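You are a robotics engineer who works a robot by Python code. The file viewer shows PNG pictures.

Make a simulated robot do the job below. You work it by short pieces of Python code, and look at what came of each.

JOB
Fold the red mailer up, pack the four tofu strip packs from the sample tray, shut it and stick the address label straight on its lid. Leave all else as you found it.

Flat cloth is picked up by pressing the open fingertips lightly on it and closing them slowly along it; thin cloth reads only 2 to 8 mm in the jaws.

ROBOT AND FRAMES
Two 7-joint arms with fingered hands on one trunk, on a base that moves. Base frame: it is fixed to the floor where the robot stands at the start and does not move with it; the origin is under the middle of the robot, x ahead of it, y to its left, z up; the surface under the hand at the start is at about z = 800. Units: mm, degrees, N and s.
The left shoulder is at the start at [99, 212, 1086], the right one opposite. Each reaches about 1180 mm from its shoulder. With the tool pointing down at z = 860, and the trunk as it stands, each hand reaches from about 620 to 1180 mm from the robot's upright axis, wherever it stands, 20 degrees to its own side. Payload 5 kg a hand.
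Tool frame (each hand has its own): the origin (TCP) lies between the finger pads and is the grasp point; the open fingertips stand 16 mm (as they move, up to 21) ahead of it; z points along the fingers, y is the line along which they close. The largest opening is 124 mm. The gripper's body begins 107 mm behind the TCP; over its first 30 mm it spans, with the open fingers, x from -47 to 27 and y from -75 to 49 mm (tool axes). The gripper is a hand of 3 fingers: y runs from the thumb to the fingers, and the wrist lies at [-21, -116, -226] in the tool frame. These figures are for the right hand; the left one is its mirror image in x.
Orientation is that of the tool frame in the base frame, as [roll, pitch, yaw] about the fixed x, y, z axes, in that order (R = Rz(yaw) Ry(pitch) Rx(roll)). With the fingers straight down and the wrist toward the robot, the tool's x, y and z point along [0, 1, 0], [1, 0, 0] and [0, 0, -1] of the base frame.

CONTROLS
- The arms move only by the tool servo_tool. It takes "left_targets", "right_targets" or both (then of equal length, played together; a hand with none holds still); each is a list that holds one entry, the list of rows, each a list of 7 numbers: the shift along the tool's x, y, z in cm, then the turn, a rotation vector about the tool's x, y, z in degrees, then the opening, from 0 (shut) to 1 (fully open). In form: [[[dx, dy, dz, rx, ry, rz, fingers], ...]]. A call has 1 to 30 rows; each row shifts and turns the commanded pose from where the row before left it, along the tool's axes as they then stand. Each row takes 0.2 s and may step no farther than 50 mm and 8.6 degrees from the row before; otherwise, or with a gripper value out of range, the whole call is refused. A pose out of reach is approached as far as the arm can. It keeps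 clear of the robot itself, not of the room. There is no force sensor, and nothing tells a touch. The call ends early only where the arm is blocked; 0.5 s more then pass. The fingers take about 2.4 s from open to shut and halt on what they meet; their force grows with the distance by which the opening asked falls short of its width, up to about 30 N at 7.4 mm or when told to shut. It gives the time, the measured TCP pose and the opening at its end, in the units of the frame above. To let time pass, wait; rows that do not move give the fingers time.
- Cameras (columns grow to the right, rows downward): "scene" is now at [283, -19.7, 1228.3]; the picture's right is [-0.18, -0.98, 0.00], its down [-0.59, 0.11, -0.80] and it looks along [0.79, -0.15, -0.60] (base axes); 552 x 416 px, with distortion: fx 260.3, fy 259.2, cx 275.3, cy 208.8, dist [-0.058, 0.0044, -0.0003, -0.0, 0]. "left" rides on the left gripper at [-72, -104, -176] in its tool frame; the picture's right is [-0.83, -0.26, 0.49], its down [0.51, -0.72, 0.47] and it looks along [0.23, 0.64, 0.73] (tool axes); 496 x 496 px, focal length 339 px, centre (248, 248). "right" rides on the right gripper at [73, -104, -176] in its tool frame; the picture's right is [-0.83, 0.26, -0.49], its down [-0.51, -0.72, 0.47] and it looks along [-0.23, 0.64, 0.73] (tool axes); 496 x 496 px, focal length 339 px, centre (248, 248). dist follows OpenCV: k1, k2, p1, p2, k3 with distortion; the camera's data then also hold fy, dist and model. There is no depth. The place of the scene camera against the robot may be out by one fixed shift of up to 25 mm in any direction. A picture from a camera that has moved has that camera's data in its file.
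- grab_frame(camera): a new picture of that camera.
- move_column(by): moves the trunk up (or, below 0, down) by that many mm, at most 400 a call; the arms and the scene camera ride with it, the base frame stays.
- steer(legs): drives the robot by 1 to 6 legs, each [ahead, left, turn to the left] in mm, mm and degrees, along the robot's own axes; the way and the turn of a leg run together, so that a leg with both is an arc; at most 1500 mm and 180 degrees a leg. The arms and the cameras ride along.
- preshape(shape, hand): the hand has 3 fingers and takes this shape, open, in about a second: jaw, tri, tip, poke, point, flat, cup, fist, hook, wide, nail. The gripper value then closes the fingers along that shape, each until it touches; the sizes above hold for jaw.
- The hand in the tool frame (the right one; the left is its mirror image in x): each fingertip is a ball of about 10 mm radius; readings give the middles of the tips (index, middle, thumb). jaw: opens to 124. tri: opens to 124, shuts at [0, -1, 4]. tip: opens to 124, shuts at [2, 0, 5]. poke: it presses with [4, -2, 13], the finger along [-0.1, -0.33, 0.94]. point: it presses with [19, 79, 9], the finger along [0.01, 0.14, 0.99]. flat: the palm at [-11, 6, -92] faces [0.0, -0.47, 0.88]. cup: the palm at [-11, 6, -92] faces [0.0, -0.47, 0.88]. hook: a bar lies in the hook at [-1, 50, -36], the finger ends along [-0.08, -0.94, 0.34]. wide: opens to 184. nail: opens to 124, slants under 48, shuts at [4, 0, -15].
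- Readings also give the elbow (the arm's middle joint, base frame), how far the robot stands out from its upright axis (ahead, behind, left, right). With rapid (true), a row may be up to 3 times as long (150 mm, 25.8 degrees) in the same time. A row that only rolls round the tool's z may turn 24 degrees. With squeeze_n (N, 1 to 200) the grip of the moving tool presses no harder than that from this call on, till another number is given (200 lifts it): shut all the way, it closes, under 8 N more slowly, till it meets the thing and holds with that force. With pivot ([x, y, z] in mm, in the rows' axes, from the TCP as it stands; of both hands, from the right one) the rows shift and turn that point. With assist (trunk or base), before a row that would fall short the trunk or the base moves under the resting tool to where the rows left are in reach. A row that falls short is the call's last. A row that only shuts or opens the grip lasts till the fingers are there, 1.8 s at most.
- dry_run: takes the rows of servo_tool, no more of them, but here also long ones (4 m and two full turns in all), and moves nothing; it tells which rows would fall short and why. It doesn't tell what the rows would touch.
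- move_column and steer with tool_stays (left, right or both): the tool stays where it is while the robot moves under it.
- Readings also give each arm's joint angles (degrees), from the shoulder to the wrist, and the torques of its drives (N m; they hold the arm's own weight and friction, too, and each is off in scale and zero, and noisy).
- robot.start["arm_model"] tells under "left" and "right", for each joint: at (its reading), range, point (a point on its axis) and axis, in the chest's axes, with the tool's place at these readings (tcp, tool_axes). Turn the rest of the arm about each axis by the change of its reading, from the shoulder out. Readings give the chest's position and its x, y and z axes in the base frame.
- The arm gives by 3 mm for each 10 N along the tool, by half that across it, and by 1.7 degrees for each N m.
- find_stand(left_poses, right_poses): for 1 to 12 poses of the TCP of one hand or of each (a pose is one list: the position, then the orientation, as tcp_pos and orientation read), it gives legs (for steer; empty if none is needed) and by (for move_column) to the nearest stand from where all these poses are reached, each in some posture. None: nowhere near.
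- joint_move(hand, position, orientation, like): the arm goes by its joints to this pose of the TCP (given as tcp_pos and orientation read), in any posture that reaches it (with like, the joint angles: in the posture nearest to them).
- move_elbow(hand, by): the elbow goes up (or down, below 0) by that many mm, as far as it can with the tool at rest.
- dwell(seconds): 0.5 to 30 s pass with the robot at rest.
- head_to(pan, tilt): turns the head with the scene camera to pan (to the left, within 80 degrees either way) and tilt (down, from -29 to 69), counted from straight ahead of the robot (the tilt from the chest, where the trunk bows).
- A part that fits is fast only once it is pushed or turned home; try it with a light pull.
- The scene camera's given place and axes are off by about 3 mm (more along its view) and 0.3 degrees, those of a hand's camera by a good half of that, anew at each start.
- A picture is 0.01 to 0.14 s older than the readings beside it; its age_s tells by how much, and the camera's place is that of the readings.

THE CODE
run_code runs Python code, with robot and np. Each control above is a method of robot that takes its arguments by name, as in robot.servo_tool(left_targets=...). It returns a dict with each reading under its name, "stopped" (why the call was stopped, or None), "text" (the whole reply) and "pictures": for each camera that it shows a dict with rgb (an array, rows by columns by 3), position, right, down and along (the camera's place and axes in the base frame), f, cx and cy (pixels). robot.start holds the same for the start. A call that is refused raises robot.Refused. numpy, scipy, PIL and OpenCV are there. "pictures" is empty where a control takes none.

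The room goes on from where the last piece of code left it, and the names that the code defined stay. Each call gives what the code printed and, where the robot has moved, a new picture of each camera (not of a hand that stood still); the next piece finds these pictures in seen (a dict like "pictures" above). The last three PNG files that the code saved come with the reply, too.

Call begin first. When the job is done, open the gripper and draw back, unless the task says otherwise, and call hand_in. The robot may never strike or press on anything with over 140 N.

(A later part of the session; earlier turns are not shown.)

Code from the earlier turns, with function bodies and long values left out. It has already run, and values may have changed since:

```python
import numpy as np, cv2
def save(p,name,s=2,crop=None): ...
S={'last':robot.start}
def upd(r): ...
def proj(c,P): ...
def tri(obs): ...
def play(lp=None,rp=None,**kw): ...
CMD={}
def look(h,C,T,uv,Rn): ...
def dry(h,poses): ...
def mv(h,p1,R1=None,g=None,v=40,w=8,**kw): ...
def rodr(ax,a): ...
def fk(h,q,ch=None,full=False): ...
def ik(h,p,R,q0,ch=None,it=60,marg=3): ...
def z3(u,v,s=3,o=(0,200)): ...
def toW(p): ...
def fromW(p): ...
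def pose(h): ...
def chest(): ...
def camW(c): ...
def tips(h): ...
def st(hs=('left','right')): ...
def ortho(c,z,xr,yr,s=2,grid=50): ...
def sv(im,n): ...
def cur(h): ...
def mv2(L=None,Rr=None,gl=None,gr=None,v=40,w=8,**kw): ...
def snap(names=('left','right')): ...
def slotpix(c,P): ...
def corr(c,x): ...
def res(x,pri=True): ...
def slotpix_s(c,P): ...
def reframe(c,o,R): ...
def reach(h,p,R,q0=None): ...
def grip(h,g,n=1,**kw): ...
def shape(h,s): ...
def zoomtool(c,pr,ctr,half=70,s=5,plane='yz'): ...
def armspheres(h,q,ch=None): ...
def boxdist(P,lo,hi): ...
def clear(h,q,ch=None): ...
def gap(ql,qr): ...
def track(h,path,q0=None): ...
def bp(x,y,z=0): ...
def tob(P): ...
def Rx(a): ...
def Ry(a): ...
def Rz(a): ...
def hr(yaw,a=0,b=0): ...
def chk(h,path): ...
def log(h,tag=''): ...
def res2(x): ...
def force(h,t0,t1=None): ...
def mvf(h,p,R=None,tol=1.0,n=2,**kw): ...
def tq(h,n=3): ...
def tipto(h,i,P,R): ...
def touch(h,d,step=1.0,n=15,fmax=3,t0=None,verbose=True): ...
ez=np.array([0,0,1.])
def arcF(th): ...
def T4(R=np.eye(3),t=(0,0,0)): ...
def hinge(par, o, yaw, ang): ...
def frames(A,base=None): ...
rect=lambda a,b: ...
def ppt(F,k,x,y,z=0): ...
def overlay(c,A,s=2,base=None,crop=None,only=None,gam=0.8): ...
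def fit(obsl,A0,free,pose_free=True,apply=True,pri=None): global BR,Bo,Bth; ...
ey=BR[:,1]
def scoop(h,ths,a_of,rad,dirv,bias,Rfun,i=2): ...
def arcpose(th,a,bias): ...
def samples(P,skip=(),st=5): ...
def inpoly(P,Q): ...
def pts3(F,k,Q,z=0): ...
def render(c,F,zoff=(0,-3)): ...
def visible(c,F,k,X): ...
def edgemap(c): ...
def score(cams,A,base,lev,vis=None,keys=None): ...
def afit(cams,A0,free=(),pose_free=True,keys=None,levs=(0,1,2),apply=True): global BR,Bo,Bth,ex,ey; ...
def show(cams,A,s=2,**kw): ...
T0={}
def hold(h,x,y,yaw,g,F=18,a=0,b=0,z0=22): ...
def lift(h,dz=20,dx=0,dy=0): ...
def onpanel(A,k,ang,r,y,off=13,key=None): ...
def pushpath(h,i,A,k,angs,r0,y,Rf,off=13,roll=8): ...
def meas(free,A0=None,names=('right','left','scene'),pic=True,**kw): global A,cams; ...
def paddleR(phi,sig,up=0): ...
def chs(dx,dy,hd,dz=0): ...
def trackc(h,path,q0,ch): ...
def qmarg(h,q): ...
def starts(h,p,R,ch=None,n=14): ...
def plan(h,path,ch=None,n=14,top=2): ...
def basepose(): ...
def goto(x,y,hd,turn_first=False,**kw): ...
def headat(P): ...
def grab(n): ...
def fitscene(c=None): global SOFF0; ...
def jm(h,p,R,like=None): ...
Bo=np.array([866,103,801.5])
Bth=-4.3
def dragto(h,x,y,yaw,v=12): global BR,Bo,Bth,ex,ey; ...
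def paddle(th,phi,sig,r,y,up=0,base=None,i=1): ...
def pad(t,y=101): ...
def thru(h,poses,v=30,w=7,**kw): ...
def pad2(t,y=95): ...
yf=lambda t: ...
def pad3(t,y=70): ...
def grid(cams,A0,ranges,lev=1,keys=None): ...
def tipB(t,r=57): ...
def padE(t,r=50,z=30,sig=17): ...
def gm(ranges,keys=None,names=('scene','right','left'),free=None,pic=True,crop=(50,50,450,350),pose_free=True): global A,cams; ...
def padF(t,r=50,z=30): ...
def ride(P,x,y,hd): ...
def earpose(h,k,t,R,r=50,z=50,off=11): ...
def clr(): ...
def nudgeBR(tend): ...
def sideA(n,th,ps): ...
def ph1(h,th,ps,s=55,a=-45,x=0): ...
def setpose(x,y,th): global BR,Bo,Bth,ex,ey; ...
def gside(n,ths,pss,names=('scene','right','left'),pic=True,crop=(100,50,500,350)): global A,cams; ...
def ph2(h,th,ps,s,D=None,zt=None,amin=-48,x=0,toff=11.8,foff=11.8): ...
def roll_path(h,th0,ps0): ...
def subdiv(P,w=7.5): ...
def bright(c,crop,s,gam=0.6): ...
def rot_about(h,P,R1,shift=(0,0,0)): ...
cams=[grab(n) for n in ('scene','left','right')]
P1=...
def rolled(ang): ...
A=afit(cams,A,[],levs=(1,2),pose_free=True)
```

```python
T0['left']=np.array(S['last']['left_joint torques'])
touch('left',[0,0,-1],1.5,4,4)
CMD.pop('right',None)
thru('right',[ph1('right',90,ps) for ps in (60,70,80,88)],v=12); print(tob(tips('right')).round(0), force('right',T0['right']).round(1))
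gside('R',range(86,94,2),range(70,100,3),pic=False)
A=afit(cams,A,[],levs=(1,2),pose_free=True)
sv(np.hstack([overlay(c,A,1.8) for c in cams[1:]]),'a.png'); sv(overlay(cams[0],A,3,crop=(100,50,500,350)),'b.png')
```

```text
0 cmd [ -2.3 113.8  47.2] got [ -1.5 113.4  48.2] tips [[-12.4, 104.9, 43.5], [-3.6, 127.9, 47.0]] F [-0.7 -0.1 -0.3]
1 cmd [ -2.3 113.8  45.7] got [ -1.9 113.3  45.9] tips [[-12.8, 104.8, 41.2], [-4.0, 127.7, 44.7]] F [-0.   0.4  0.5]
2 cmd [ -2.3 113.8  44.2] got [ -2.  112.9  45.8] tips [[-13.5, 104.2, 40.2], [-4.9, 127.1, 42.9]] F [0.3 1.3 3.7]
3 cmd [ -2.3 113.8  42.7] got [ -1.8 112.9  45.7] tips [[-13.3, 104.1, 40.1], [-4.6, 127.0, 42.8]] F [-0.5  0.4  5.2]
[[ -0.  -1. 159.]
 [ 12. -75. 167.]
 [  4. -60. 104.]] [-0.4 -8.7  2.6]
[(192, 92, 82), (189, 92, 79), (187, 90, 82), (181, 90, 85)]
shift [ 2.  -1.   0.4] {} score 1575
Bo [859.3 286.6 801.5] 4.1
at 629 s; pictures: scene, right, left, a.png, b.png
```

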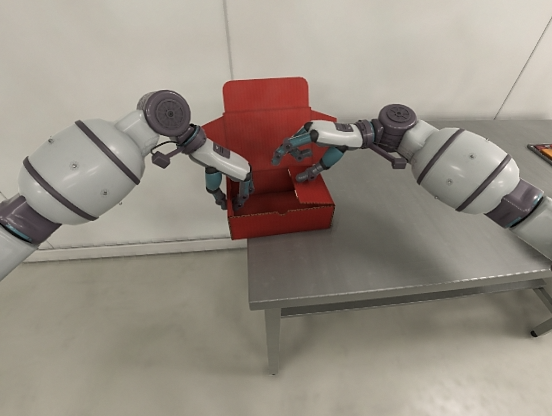

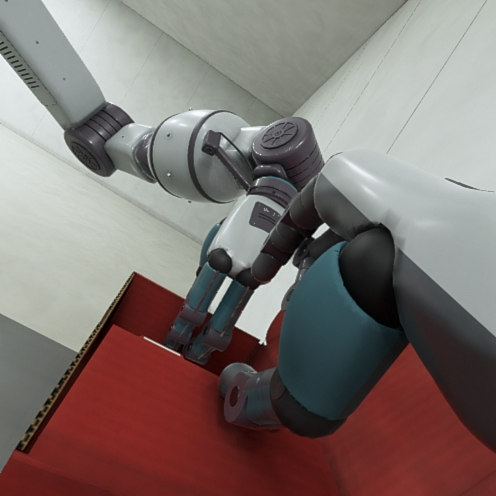

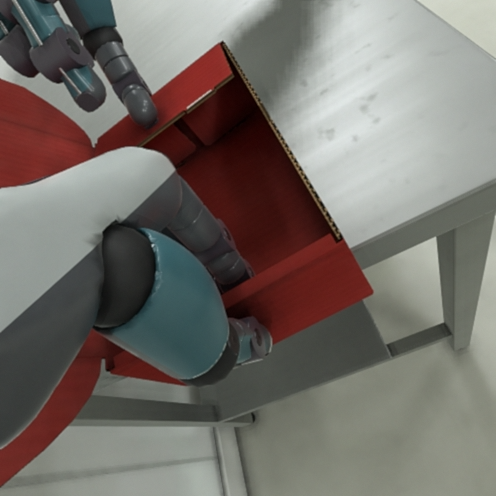

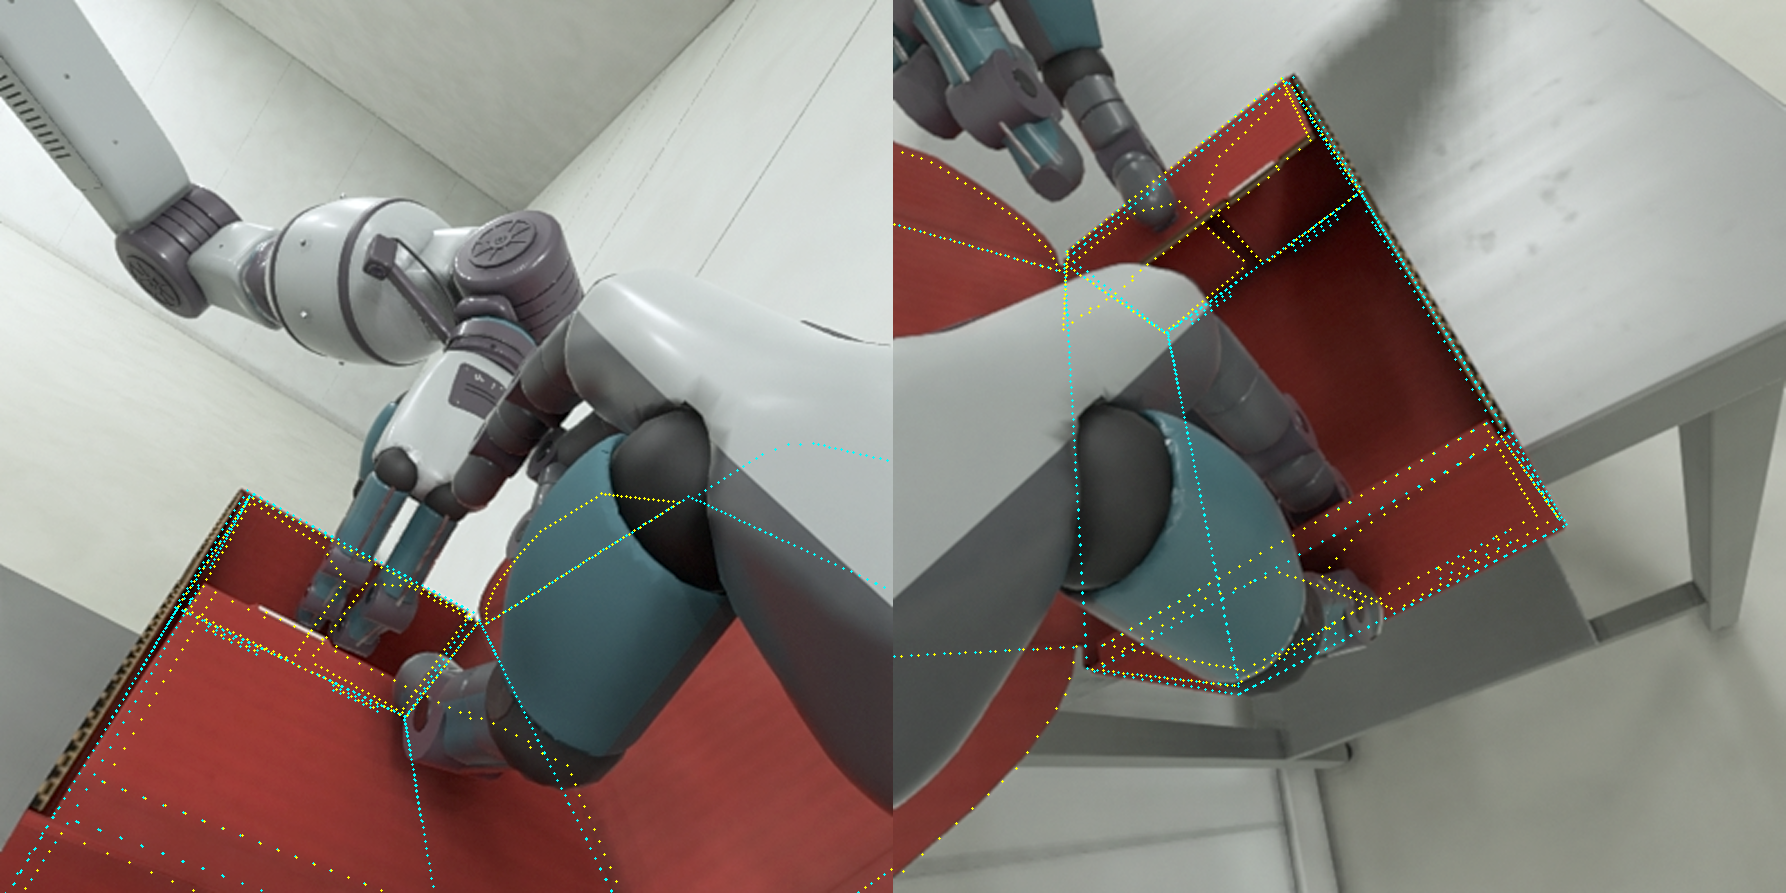

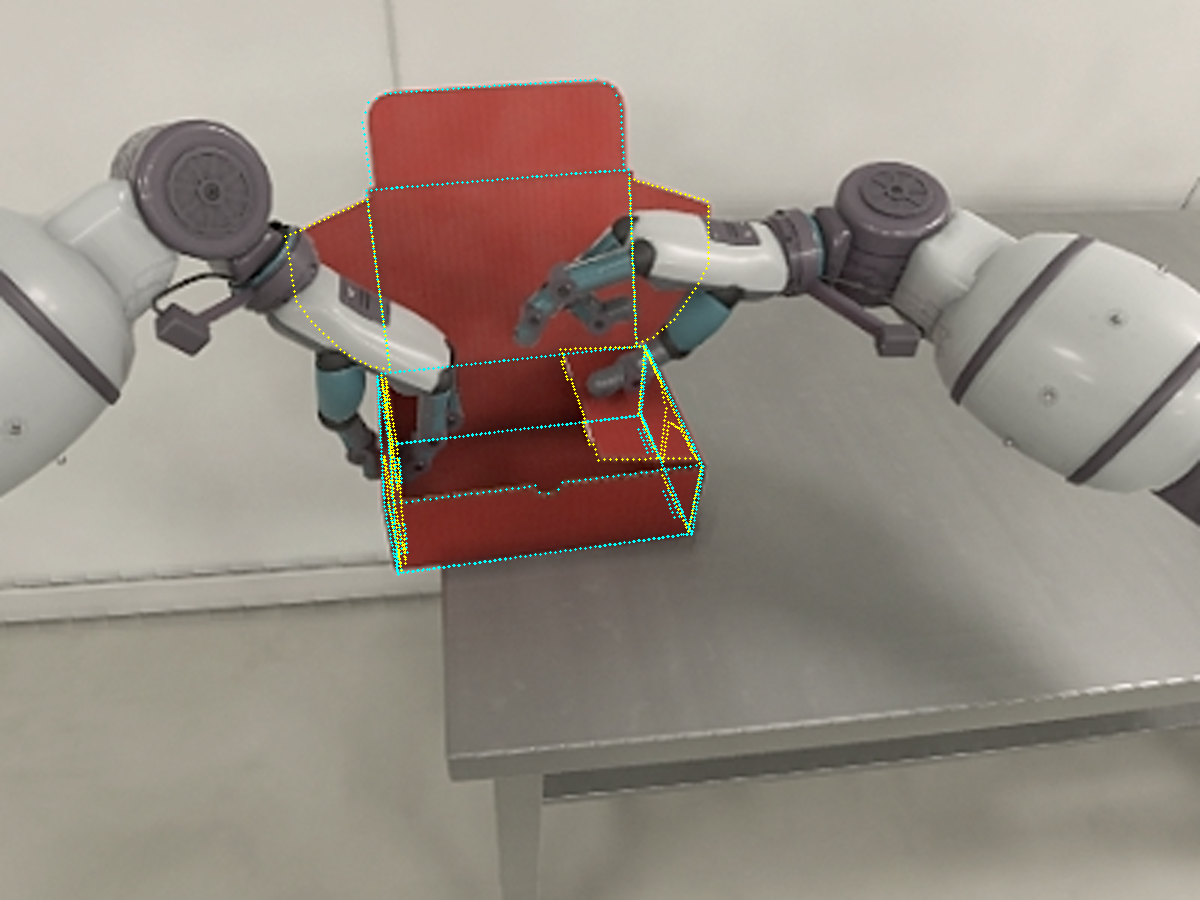

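```python
thru('right',[ph1('right',90,ps,s=53) for ps in (96,104)],v=8); print(tob(tips('right')).round(0), force('right',T0['right']).round(1))
gside('R',range(86,94,2),range(85,110,3),pic=False)
sv(np.hstack([overlay(c,A,1.8) for c in cams[1:]]),'a.png')
sv(np.hstack([cv2.resize(c['rgb'],None,fx=1.8,fy=1.8,interpolation=cv2.INTER_CUBIC) for c in cams[1:]]),'b.png')
```

```text
[[ -1.   0. 144.]
 [ 12. -74. 151.]
 [  3. -58.  88.]] [-0.5 -8.2  3. ]
[(181, 92, 97), (181, 92, 94), (178, 90, 97), (172, 92, 106)]
at 630 s; pictures: scene, right, a.png, b.png
```

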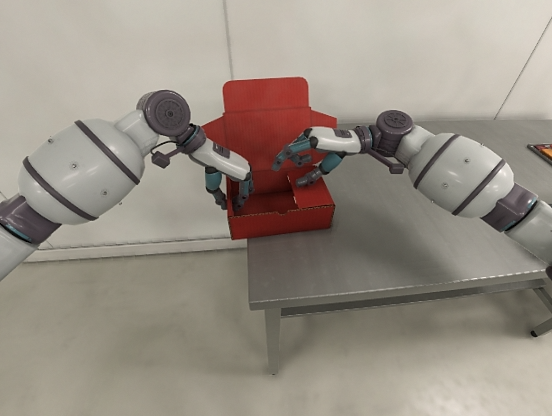

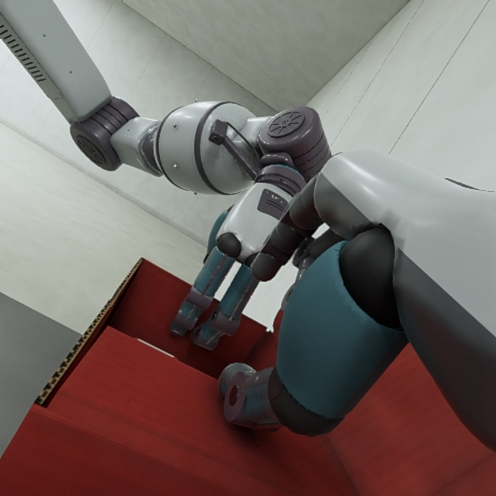

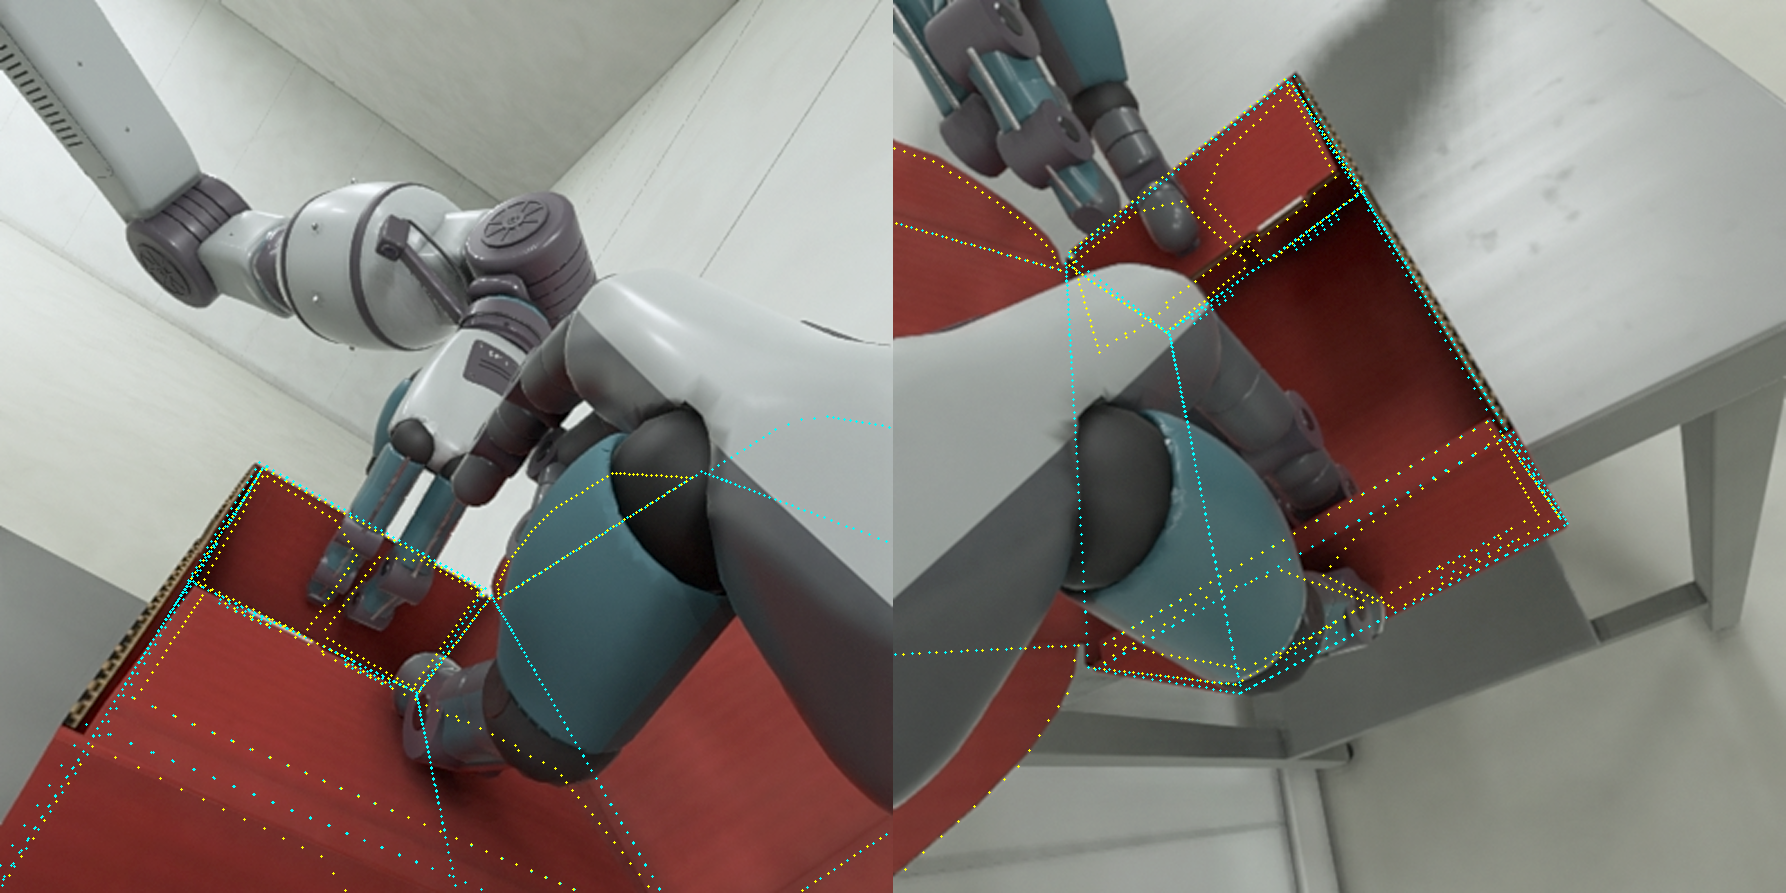

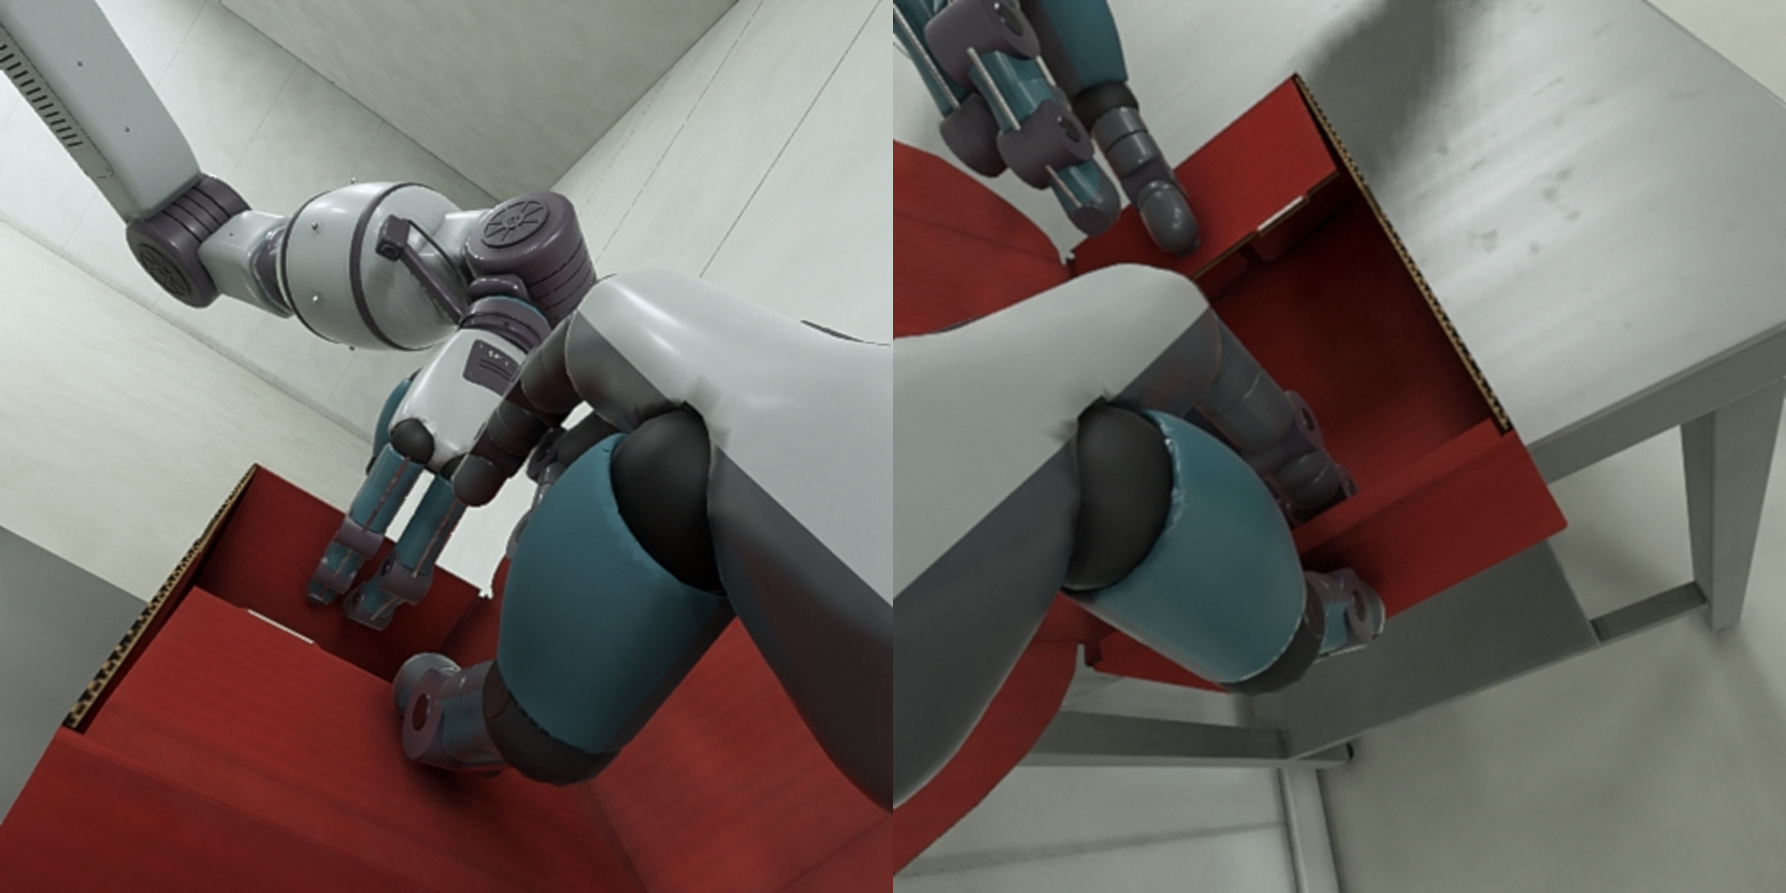

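```python
rel=[ph1('right',t,ps,s=52) for t,ps in ((90,90),(88,78),(82,66),(74,58),(66,52),(58,46),(52,40))]
chk('right',rel)
thru('right',rel,v=15)
p,R=cur('right'); mv('right',p+ez*50-ey*25,hr(90,-30)); print(tob(tips('right')).round(0))
gside('R',range(50,90,3),range(30,80,4))
```

```text
right err 0.2 {'table': 104, 'disp': 84, 'card': 328} gap 134 [81, 55, -44, 87, 146, -71, -79]
[[  -0. -139.  221.]
 [  12. -209.  248.]
 [  -1. -215.  178.]]
[(250, 65, 58), (248, 65, 54), (247, 68, 54), (245, 86, 78)]
at 634 s; pictures: scene, right, a.png, b.png
```

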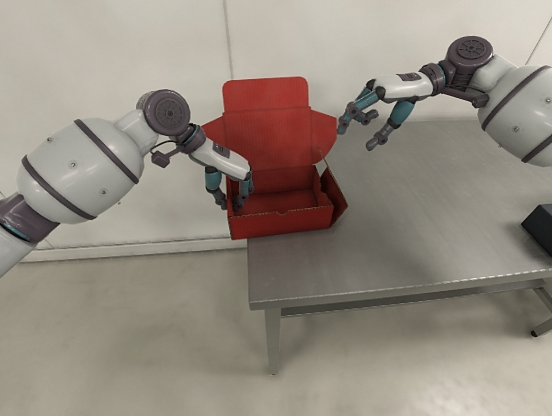

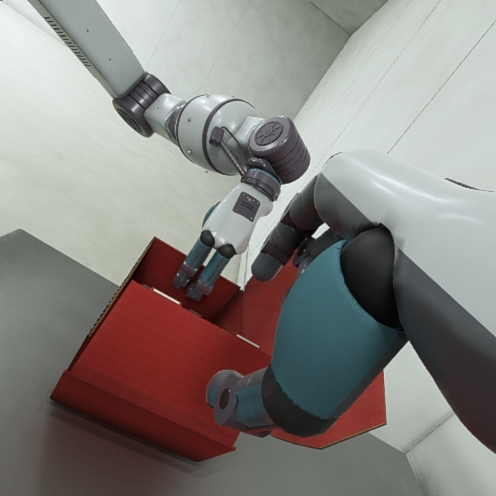

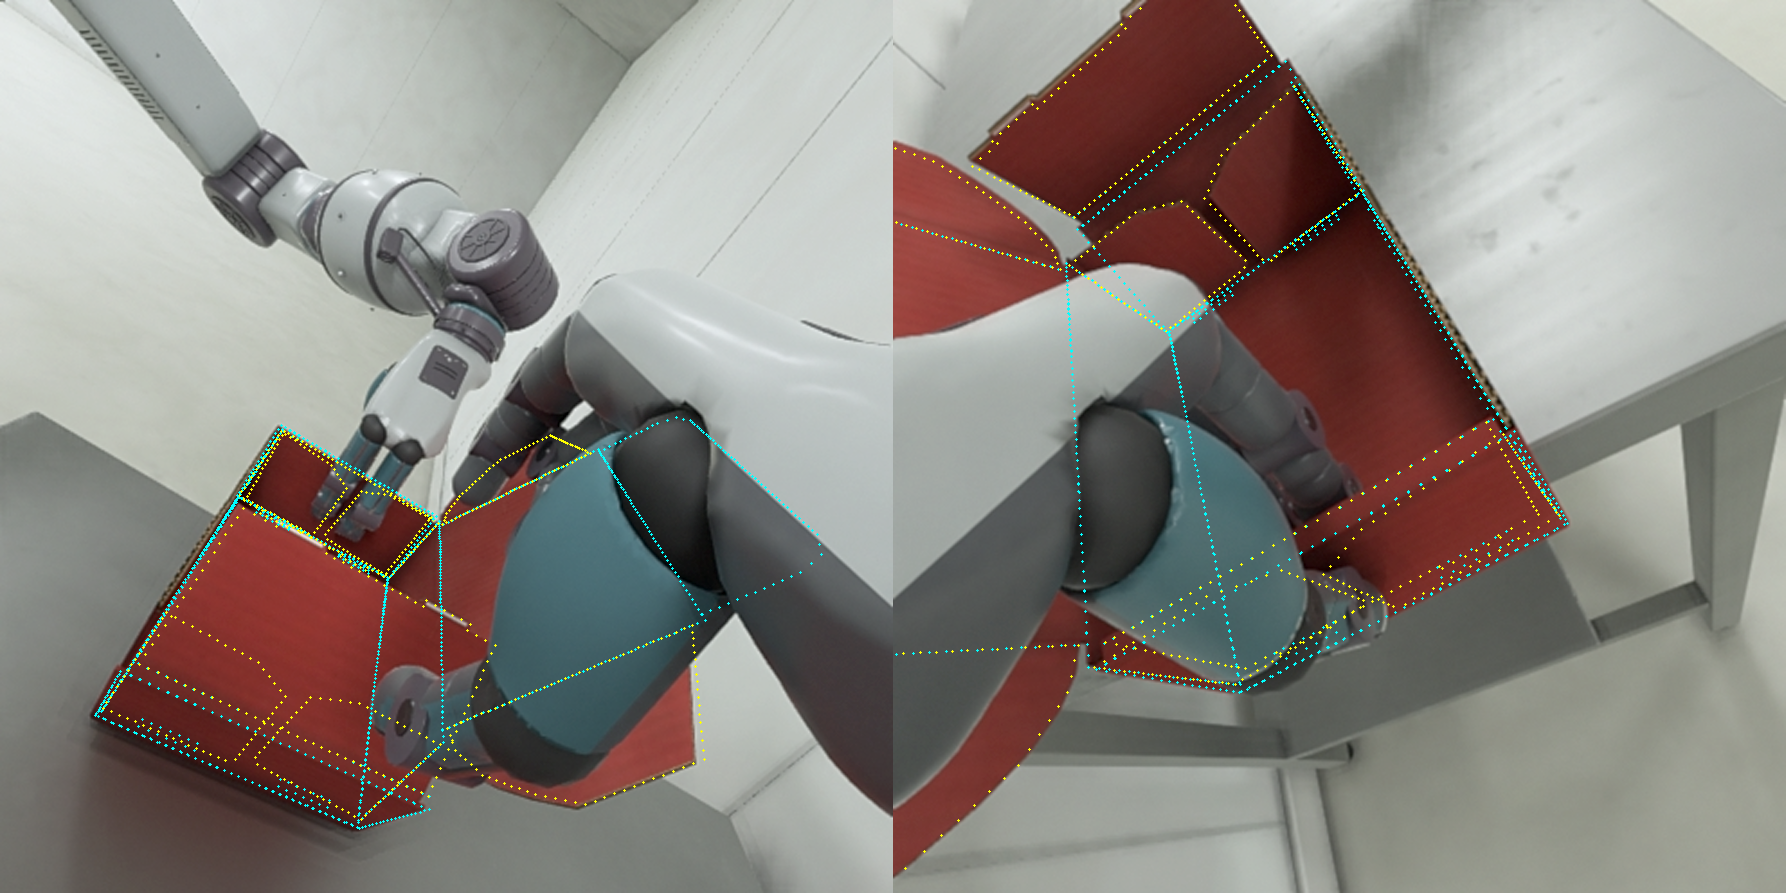

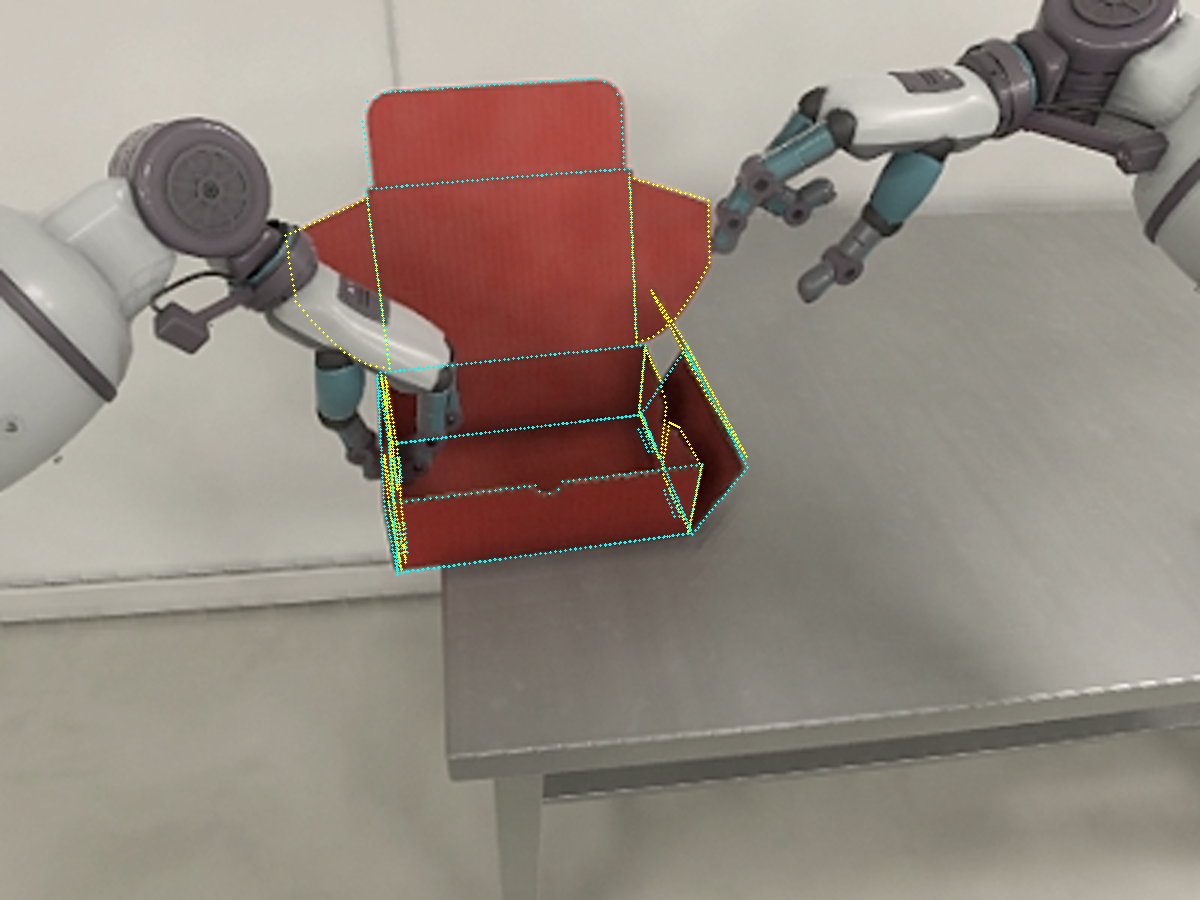

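```python
shape('right','jaw'); grip('right',0.56,3); upd(robot.dwell(seconds=0.6)); print(S['last']['right_fingertips'])
P2=roll_path('right',65,56)
for e in P2:
    p,R,g,inf=e; D=20.3+124*g
    print(inf,round(g,2),'f',tob(p+R@np.array([-3.5,D/2-.5,4.3])).round(0),'t',tob(p+R@np.array([0,-D/2-.5,4])).round(0))
st0=(P2[0][0]+ez*20-ey*25,P2[0][1])
chk('right',[st0]); chk('right',[st0]+[e[:2] for e in P2])
```

```text
[[8.7, 43.8, 5.3], [-15.5, 43.8, 4.9], [-0.2, -46.1, 2.4]]
(-48, 54, 90) 0.56 f [  -0. -154.  129.] t [  -3. -214.   63.]
(-48, 53, 90) 0.56 f [   0. -143.  131.] t [  -3. -203.   64.]
(-48, 53, 90) 0.56 f [   0. -131.  131.] t [  -3. -192.   65.]
(-48, 53, 90) 0.56 f [  -0. -120.  130.] t [  -3. -180.   64.]
(-48, 52, 90) 0.56 f [  -0. -109.  129.] t [  -3. -169.   62.]
(-48, 52, 90) 0.56 f [ -0. -98. 126.] t [  -3. -158.   60.]
(-48, 51, 90) 0.56 f [ -0. -88. 123.] t [  -3. -148.   56.]
(-48, 50, 90) 0.56 f [  0. -78. 118.] t [  -3. -138.   52.]
(-45, 50, 90) 0.56 f [  0. -69. 113.] t [  -3. -132.   50.]
(-42, 47, 90) 0.56 f [ -0. -65. 106.] t [  -4. -132.   47.]
(-39, 43, 90) 0.56 f [  0. -63. 100.] t [  -4. -132.   44.]
(-37, 39, 90) 0.56 f [  0. -61.  93.] t [  -3. -132.   39.]
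(-30, 44, 82) 0.5 f [ -0. -61.  85.] t [  -4. -132.   44.]
(-26, 43, 79) 0.48 f [  0. -61.  77.] t [  -4. -132.   43.]
(-21, 42, 75) 0.45 f [  0. -62.  69.] t [  -4. -132.   42.]
(-17, 41, 71) 0.41 f [  0. -65.  62.] t [  -3. -132.   41.]
(-13, 40, 66) 0.37 f [  0. -68.  55.] t [  -4. -132.   40.]
(-10, 38, 61) 0.33 f [ -0. -72.  48.] t [  -4. -132.   38.]
(-7, 36, 56) 0.29 f [ -0. -77.  43.] t [  -4. -132.   36.]
right err 0.1 {'table': 104, 'disp': 59, 'card': 290} gap 302 [78, 57, -43, 80, 151, -78, -86]
right err 0.2 {'table': 73, 'disp': 59, 'card': 290} gap 115 [96, 52, -66, 96, 110, -68, -57]
at 638 s; pictures: scene
```

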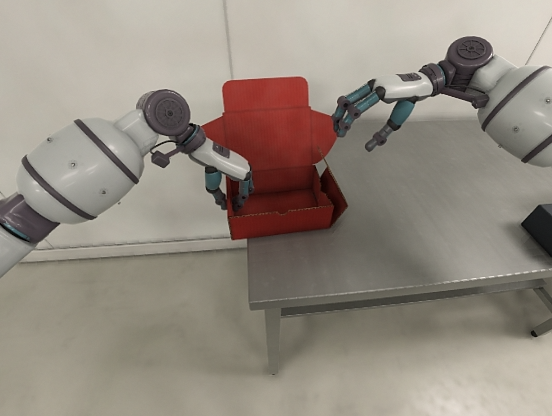

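```python
mv('right',*st0); mvf('right',P2[0][0],P2[0][1]); T0['right']=np.array(S['last']['right_joint torques'])
play(rp=subdiv(P2[:13])); print(tob(tips('right')).round(0), force('right',T0['right']).round(1)); log('right')
gside('R',range(86,94,2),range(85,115,3),pic=False)
A=afit(cams,A,[],levs=(1,2),pose_free=True)
sv(np.hstack([overlay(c,A,1.8) for c in cams[1:]]),'a.png'); sv(overlay(cams[0],A,3,crop=(100,50,500,350)),'b.png')
```

```text
[[ -12.  -62.   86.]
 [  12.  -60.   87.]
 [  -4. -132.   47.]] [-0.9 -3.3  1. ]
 cmd [ -3.5 -98.2  68.5] got [ -3.5 -98.9  70.1] dR [ 0.1 -0.   0.1] tipz [85.6 87.  46.7] [ 39.7   4.9  42.2   4.7 -40.7   3.7] [39.63, 19.15, 19.75, 8.53, 1.83, 0.37, 0.45]
[(224, 90, 97), (222, 92, 94), (220, 90, 100), (219, 92, 97)]
shift [0.3 0.4 0.3] {} score 1610
Bo [859.6 287.  801.5] 4.3
at 644 s; pictures: scene, right, a.png, b.png
```

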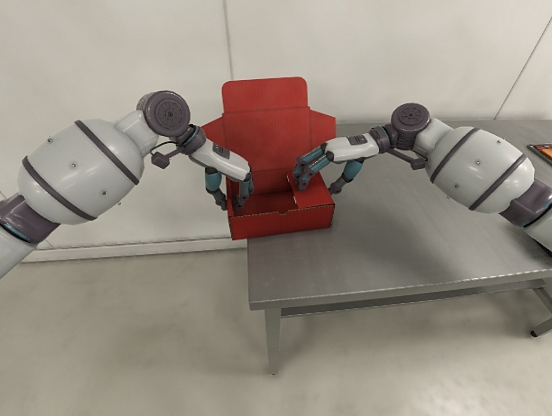

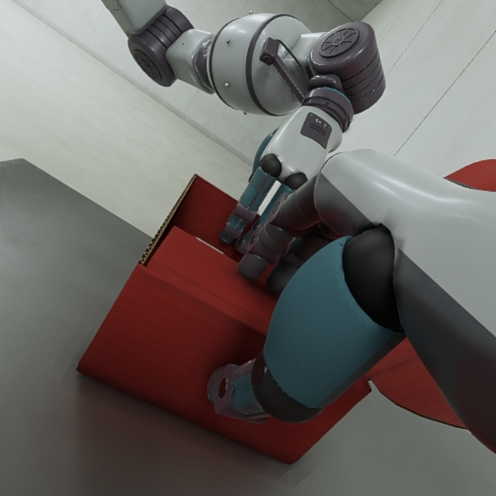

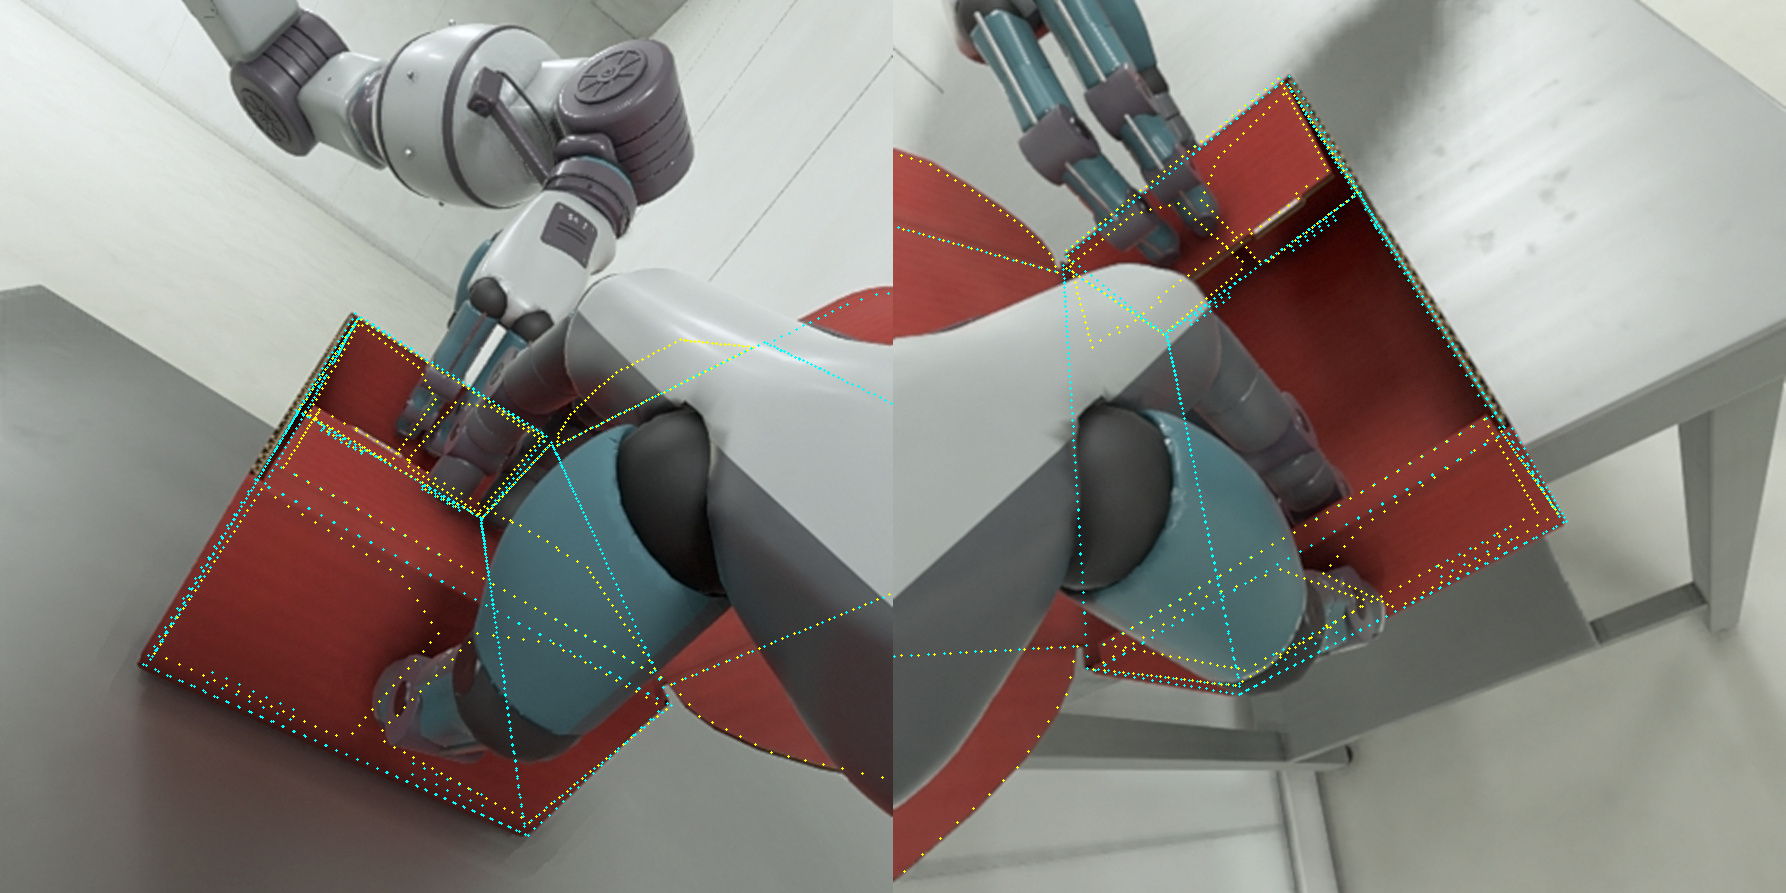

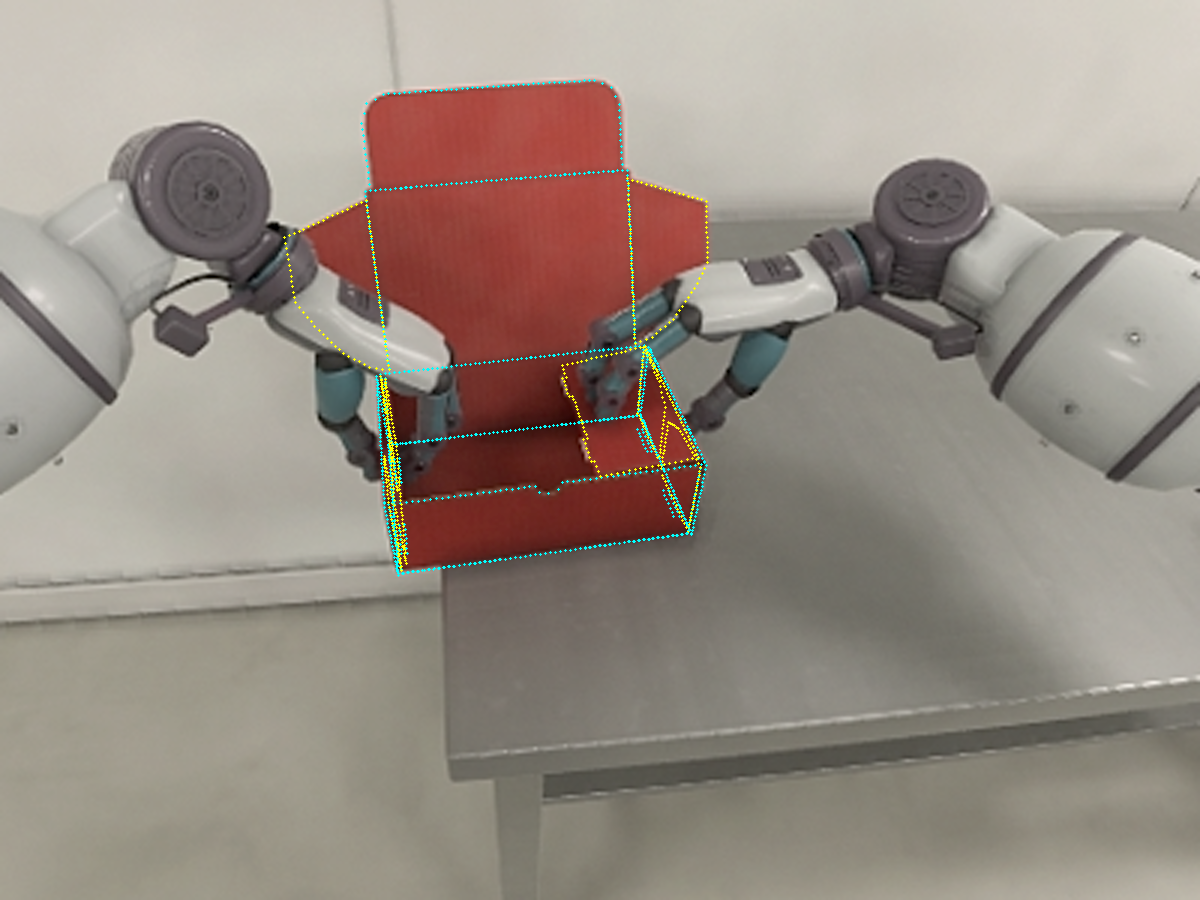

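```python
P2=roll_path('right',65,56)
play(rp=subdiv(P2[12:])); print(tob(tips('right')).round(1), force('right',T0['right']).round(1),S['last']['right_gripper_width']); log('right')
gside('R',range(86,94,2),range(135,160,3),pic=False)
sv(np.hstack([overlay(c,A,1.8) for c in cams[1:]]),'a.png')
sv(bright(cams[2],(100,20,330,200),5),'b.png') if False else save(cams[2],'b.png',5,(100,20,330,200))
```

```text
[[ -12.   -74.6   45. ]
 [  11.8  -73.3   44.9]
 [  -3.1 -133.8   39.1]] [-4.3 -1.6  4.4] 43.7
 cmd [  -3.5 -104.5   43.6] got [  -3.1 -104.6   45.4] dR [0.1 0.2 0.3] tipz [45.  44.9 39.1] [ 29.7   3.9  31.1   4.  -29.7   2.9] [39.58, 14.78, 19.31, 5.02, 0.81, 0.57, -0.01]
[(175, 92, 135), (167, 90, 135), (167, 88, 138), (166, 92, 144)]
at 646 s; pictures: scene, right, a.png, b.png
```

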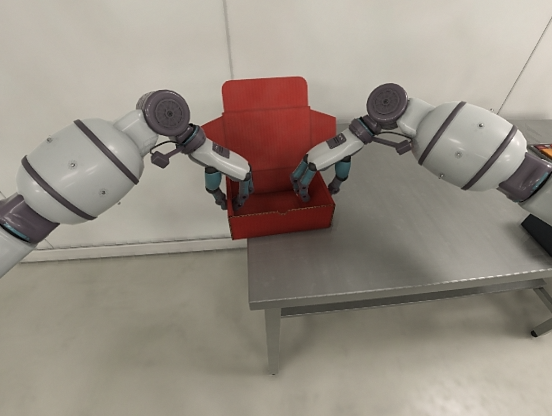

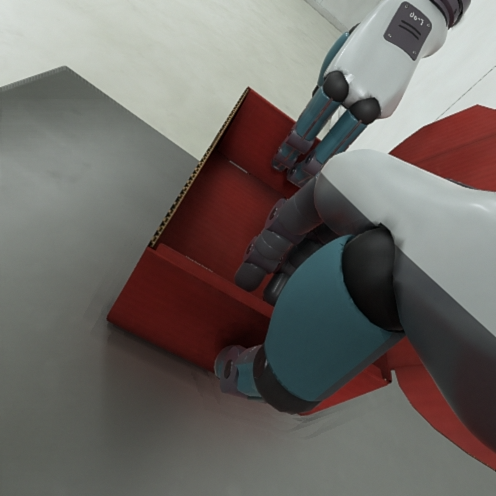

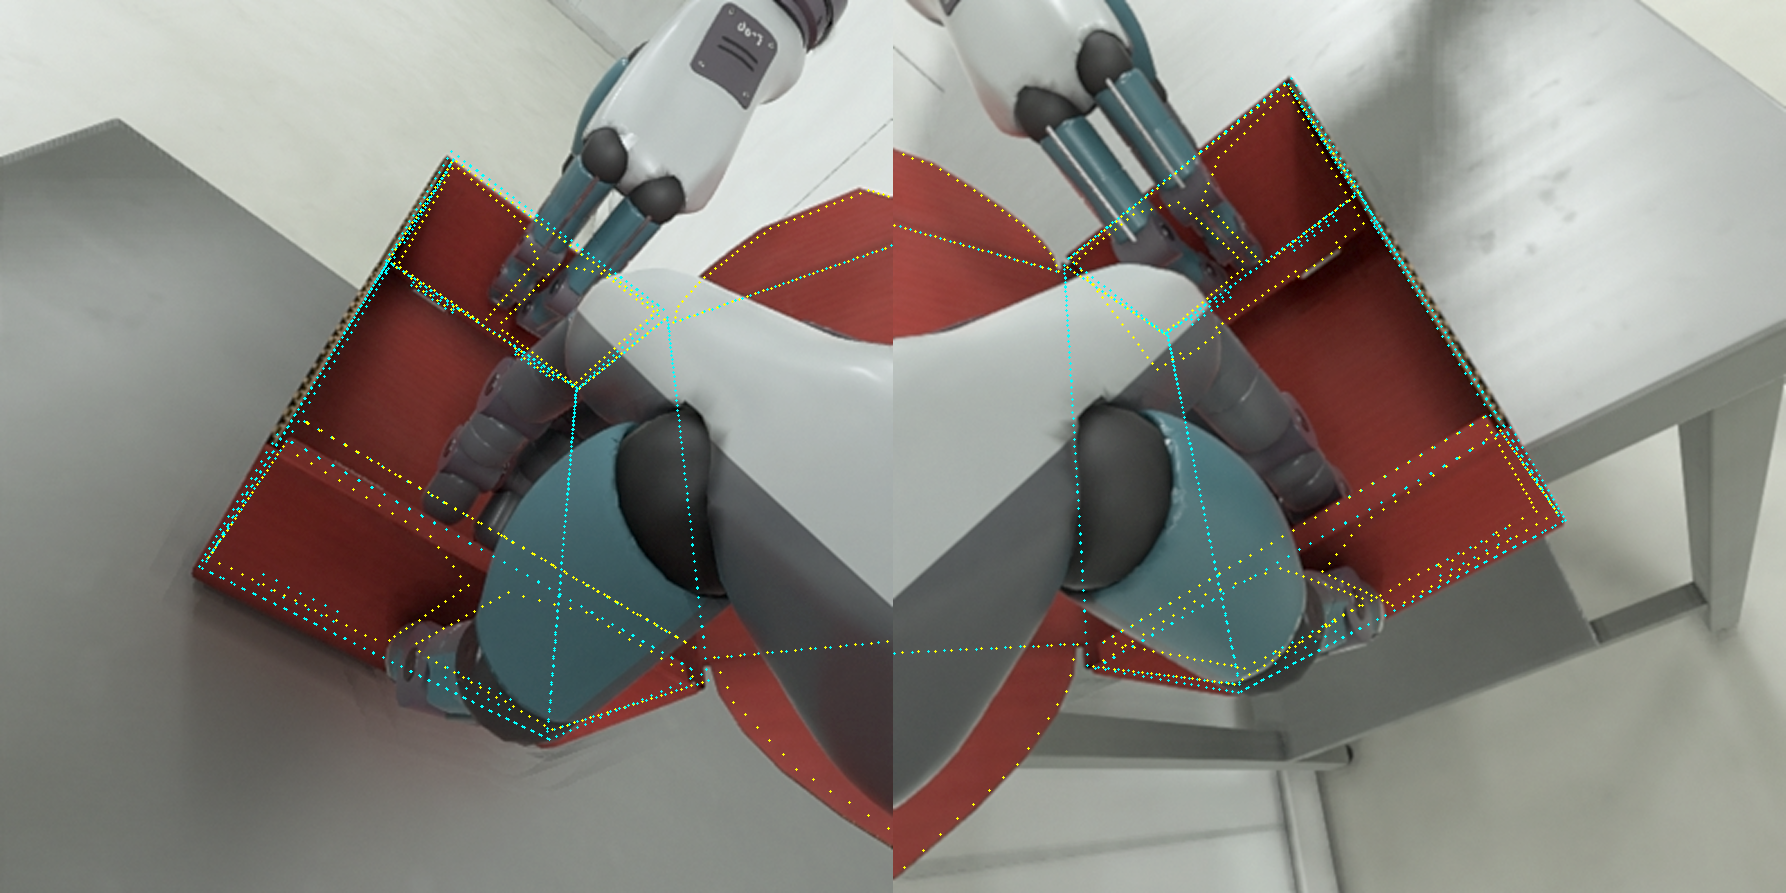

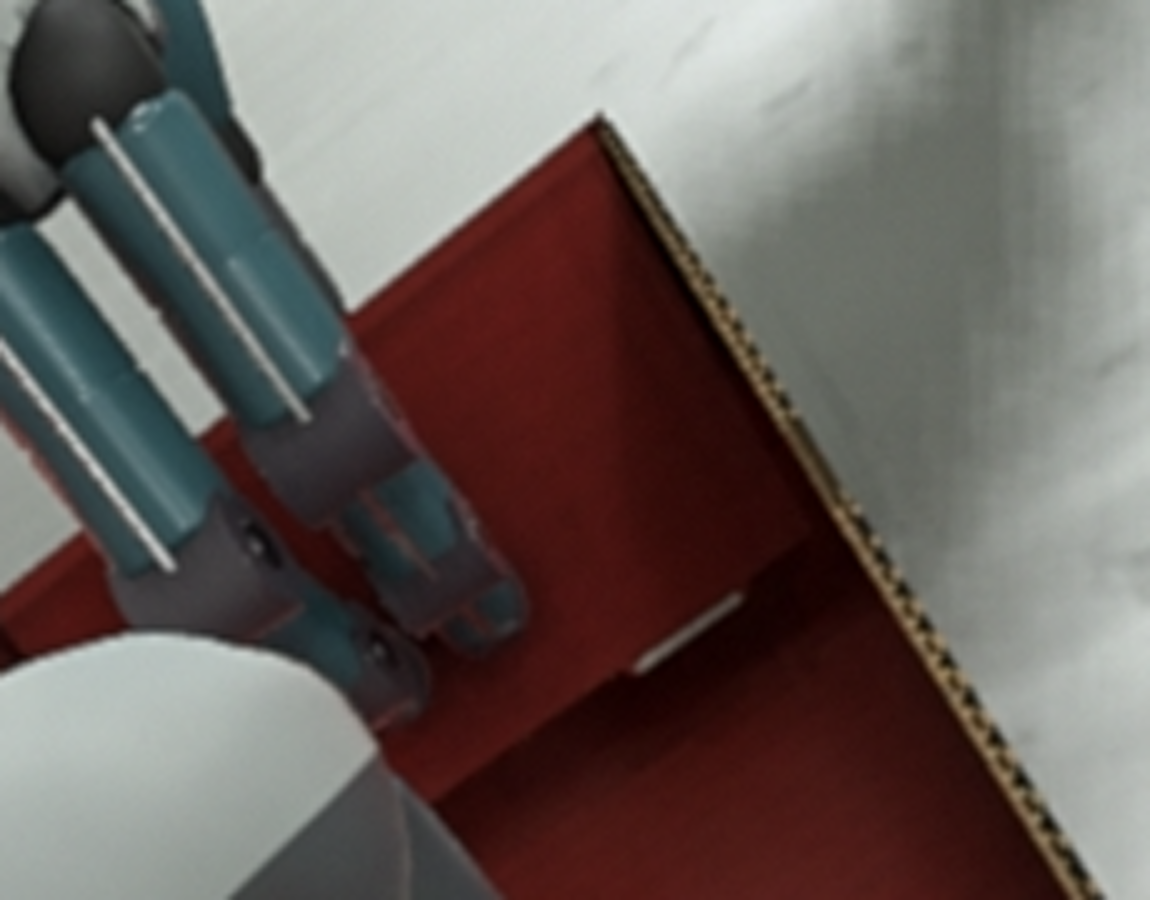

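```python
def pin(h,D,a,zt,yt=131.5):
    sg=1 if h=='left' else -1; R=hr(-90*sg,a); g=float(np.clip((D-20.3)/124,0,1))
    return bp(-3.5,sg*yt,zt)-R@np.array([0,-D/2-0.5,4.0]),R,g
for D,a,zt in ((50,-6,37),(44,-6,37),(38,-6,37.5),(33,-6,38),(29,-6,38.5)):
    e=pin('right',D,a,zt); play(rp=[e,e])
    print(D,tob(tips('right')).round(1).tolist(),force('right',T0['right']).round(1),S['last']['right_gripper_width'])
cams=[grab(n) for n in ('scene','right','left')]
save(cams[2],'b.png',5,(100,20,330,200))
```

```text
50 [[-13.2, -81.7, 42.2], [10.7, -80.9, 41.7], [-4.7, -133.1, 37.8]] [-3.7 -2.4  1.9] 36.7
44 [[-11.7, -93.8, 42.9], [12.1, -92.4, 43.1], [-3.0, -130.9, 40.1]] [-1.9 -6.6 -0.2] 25.8
38 [[-10.3, -94.3, 42.6], [13.1, -93.6, 42.0], [-2.5, -131.6, 38.4]] [-2.7 -2.9  2.6] 20.1
33 [[-12.0, -98.2, 43.3], [11.6, -97.6, 43.9], [-4.0, -133.5, 40.7]] [-3.2  1.1  2.3] 17.5
29 [[-10.7, -98.1, 43.6], [12.5, -97.4, 44.1], [-2.7, -132.1, 40.3]] [-4.4  3.   2.4] 17.0
at 651 s; pictures: scene, right, b.png
```

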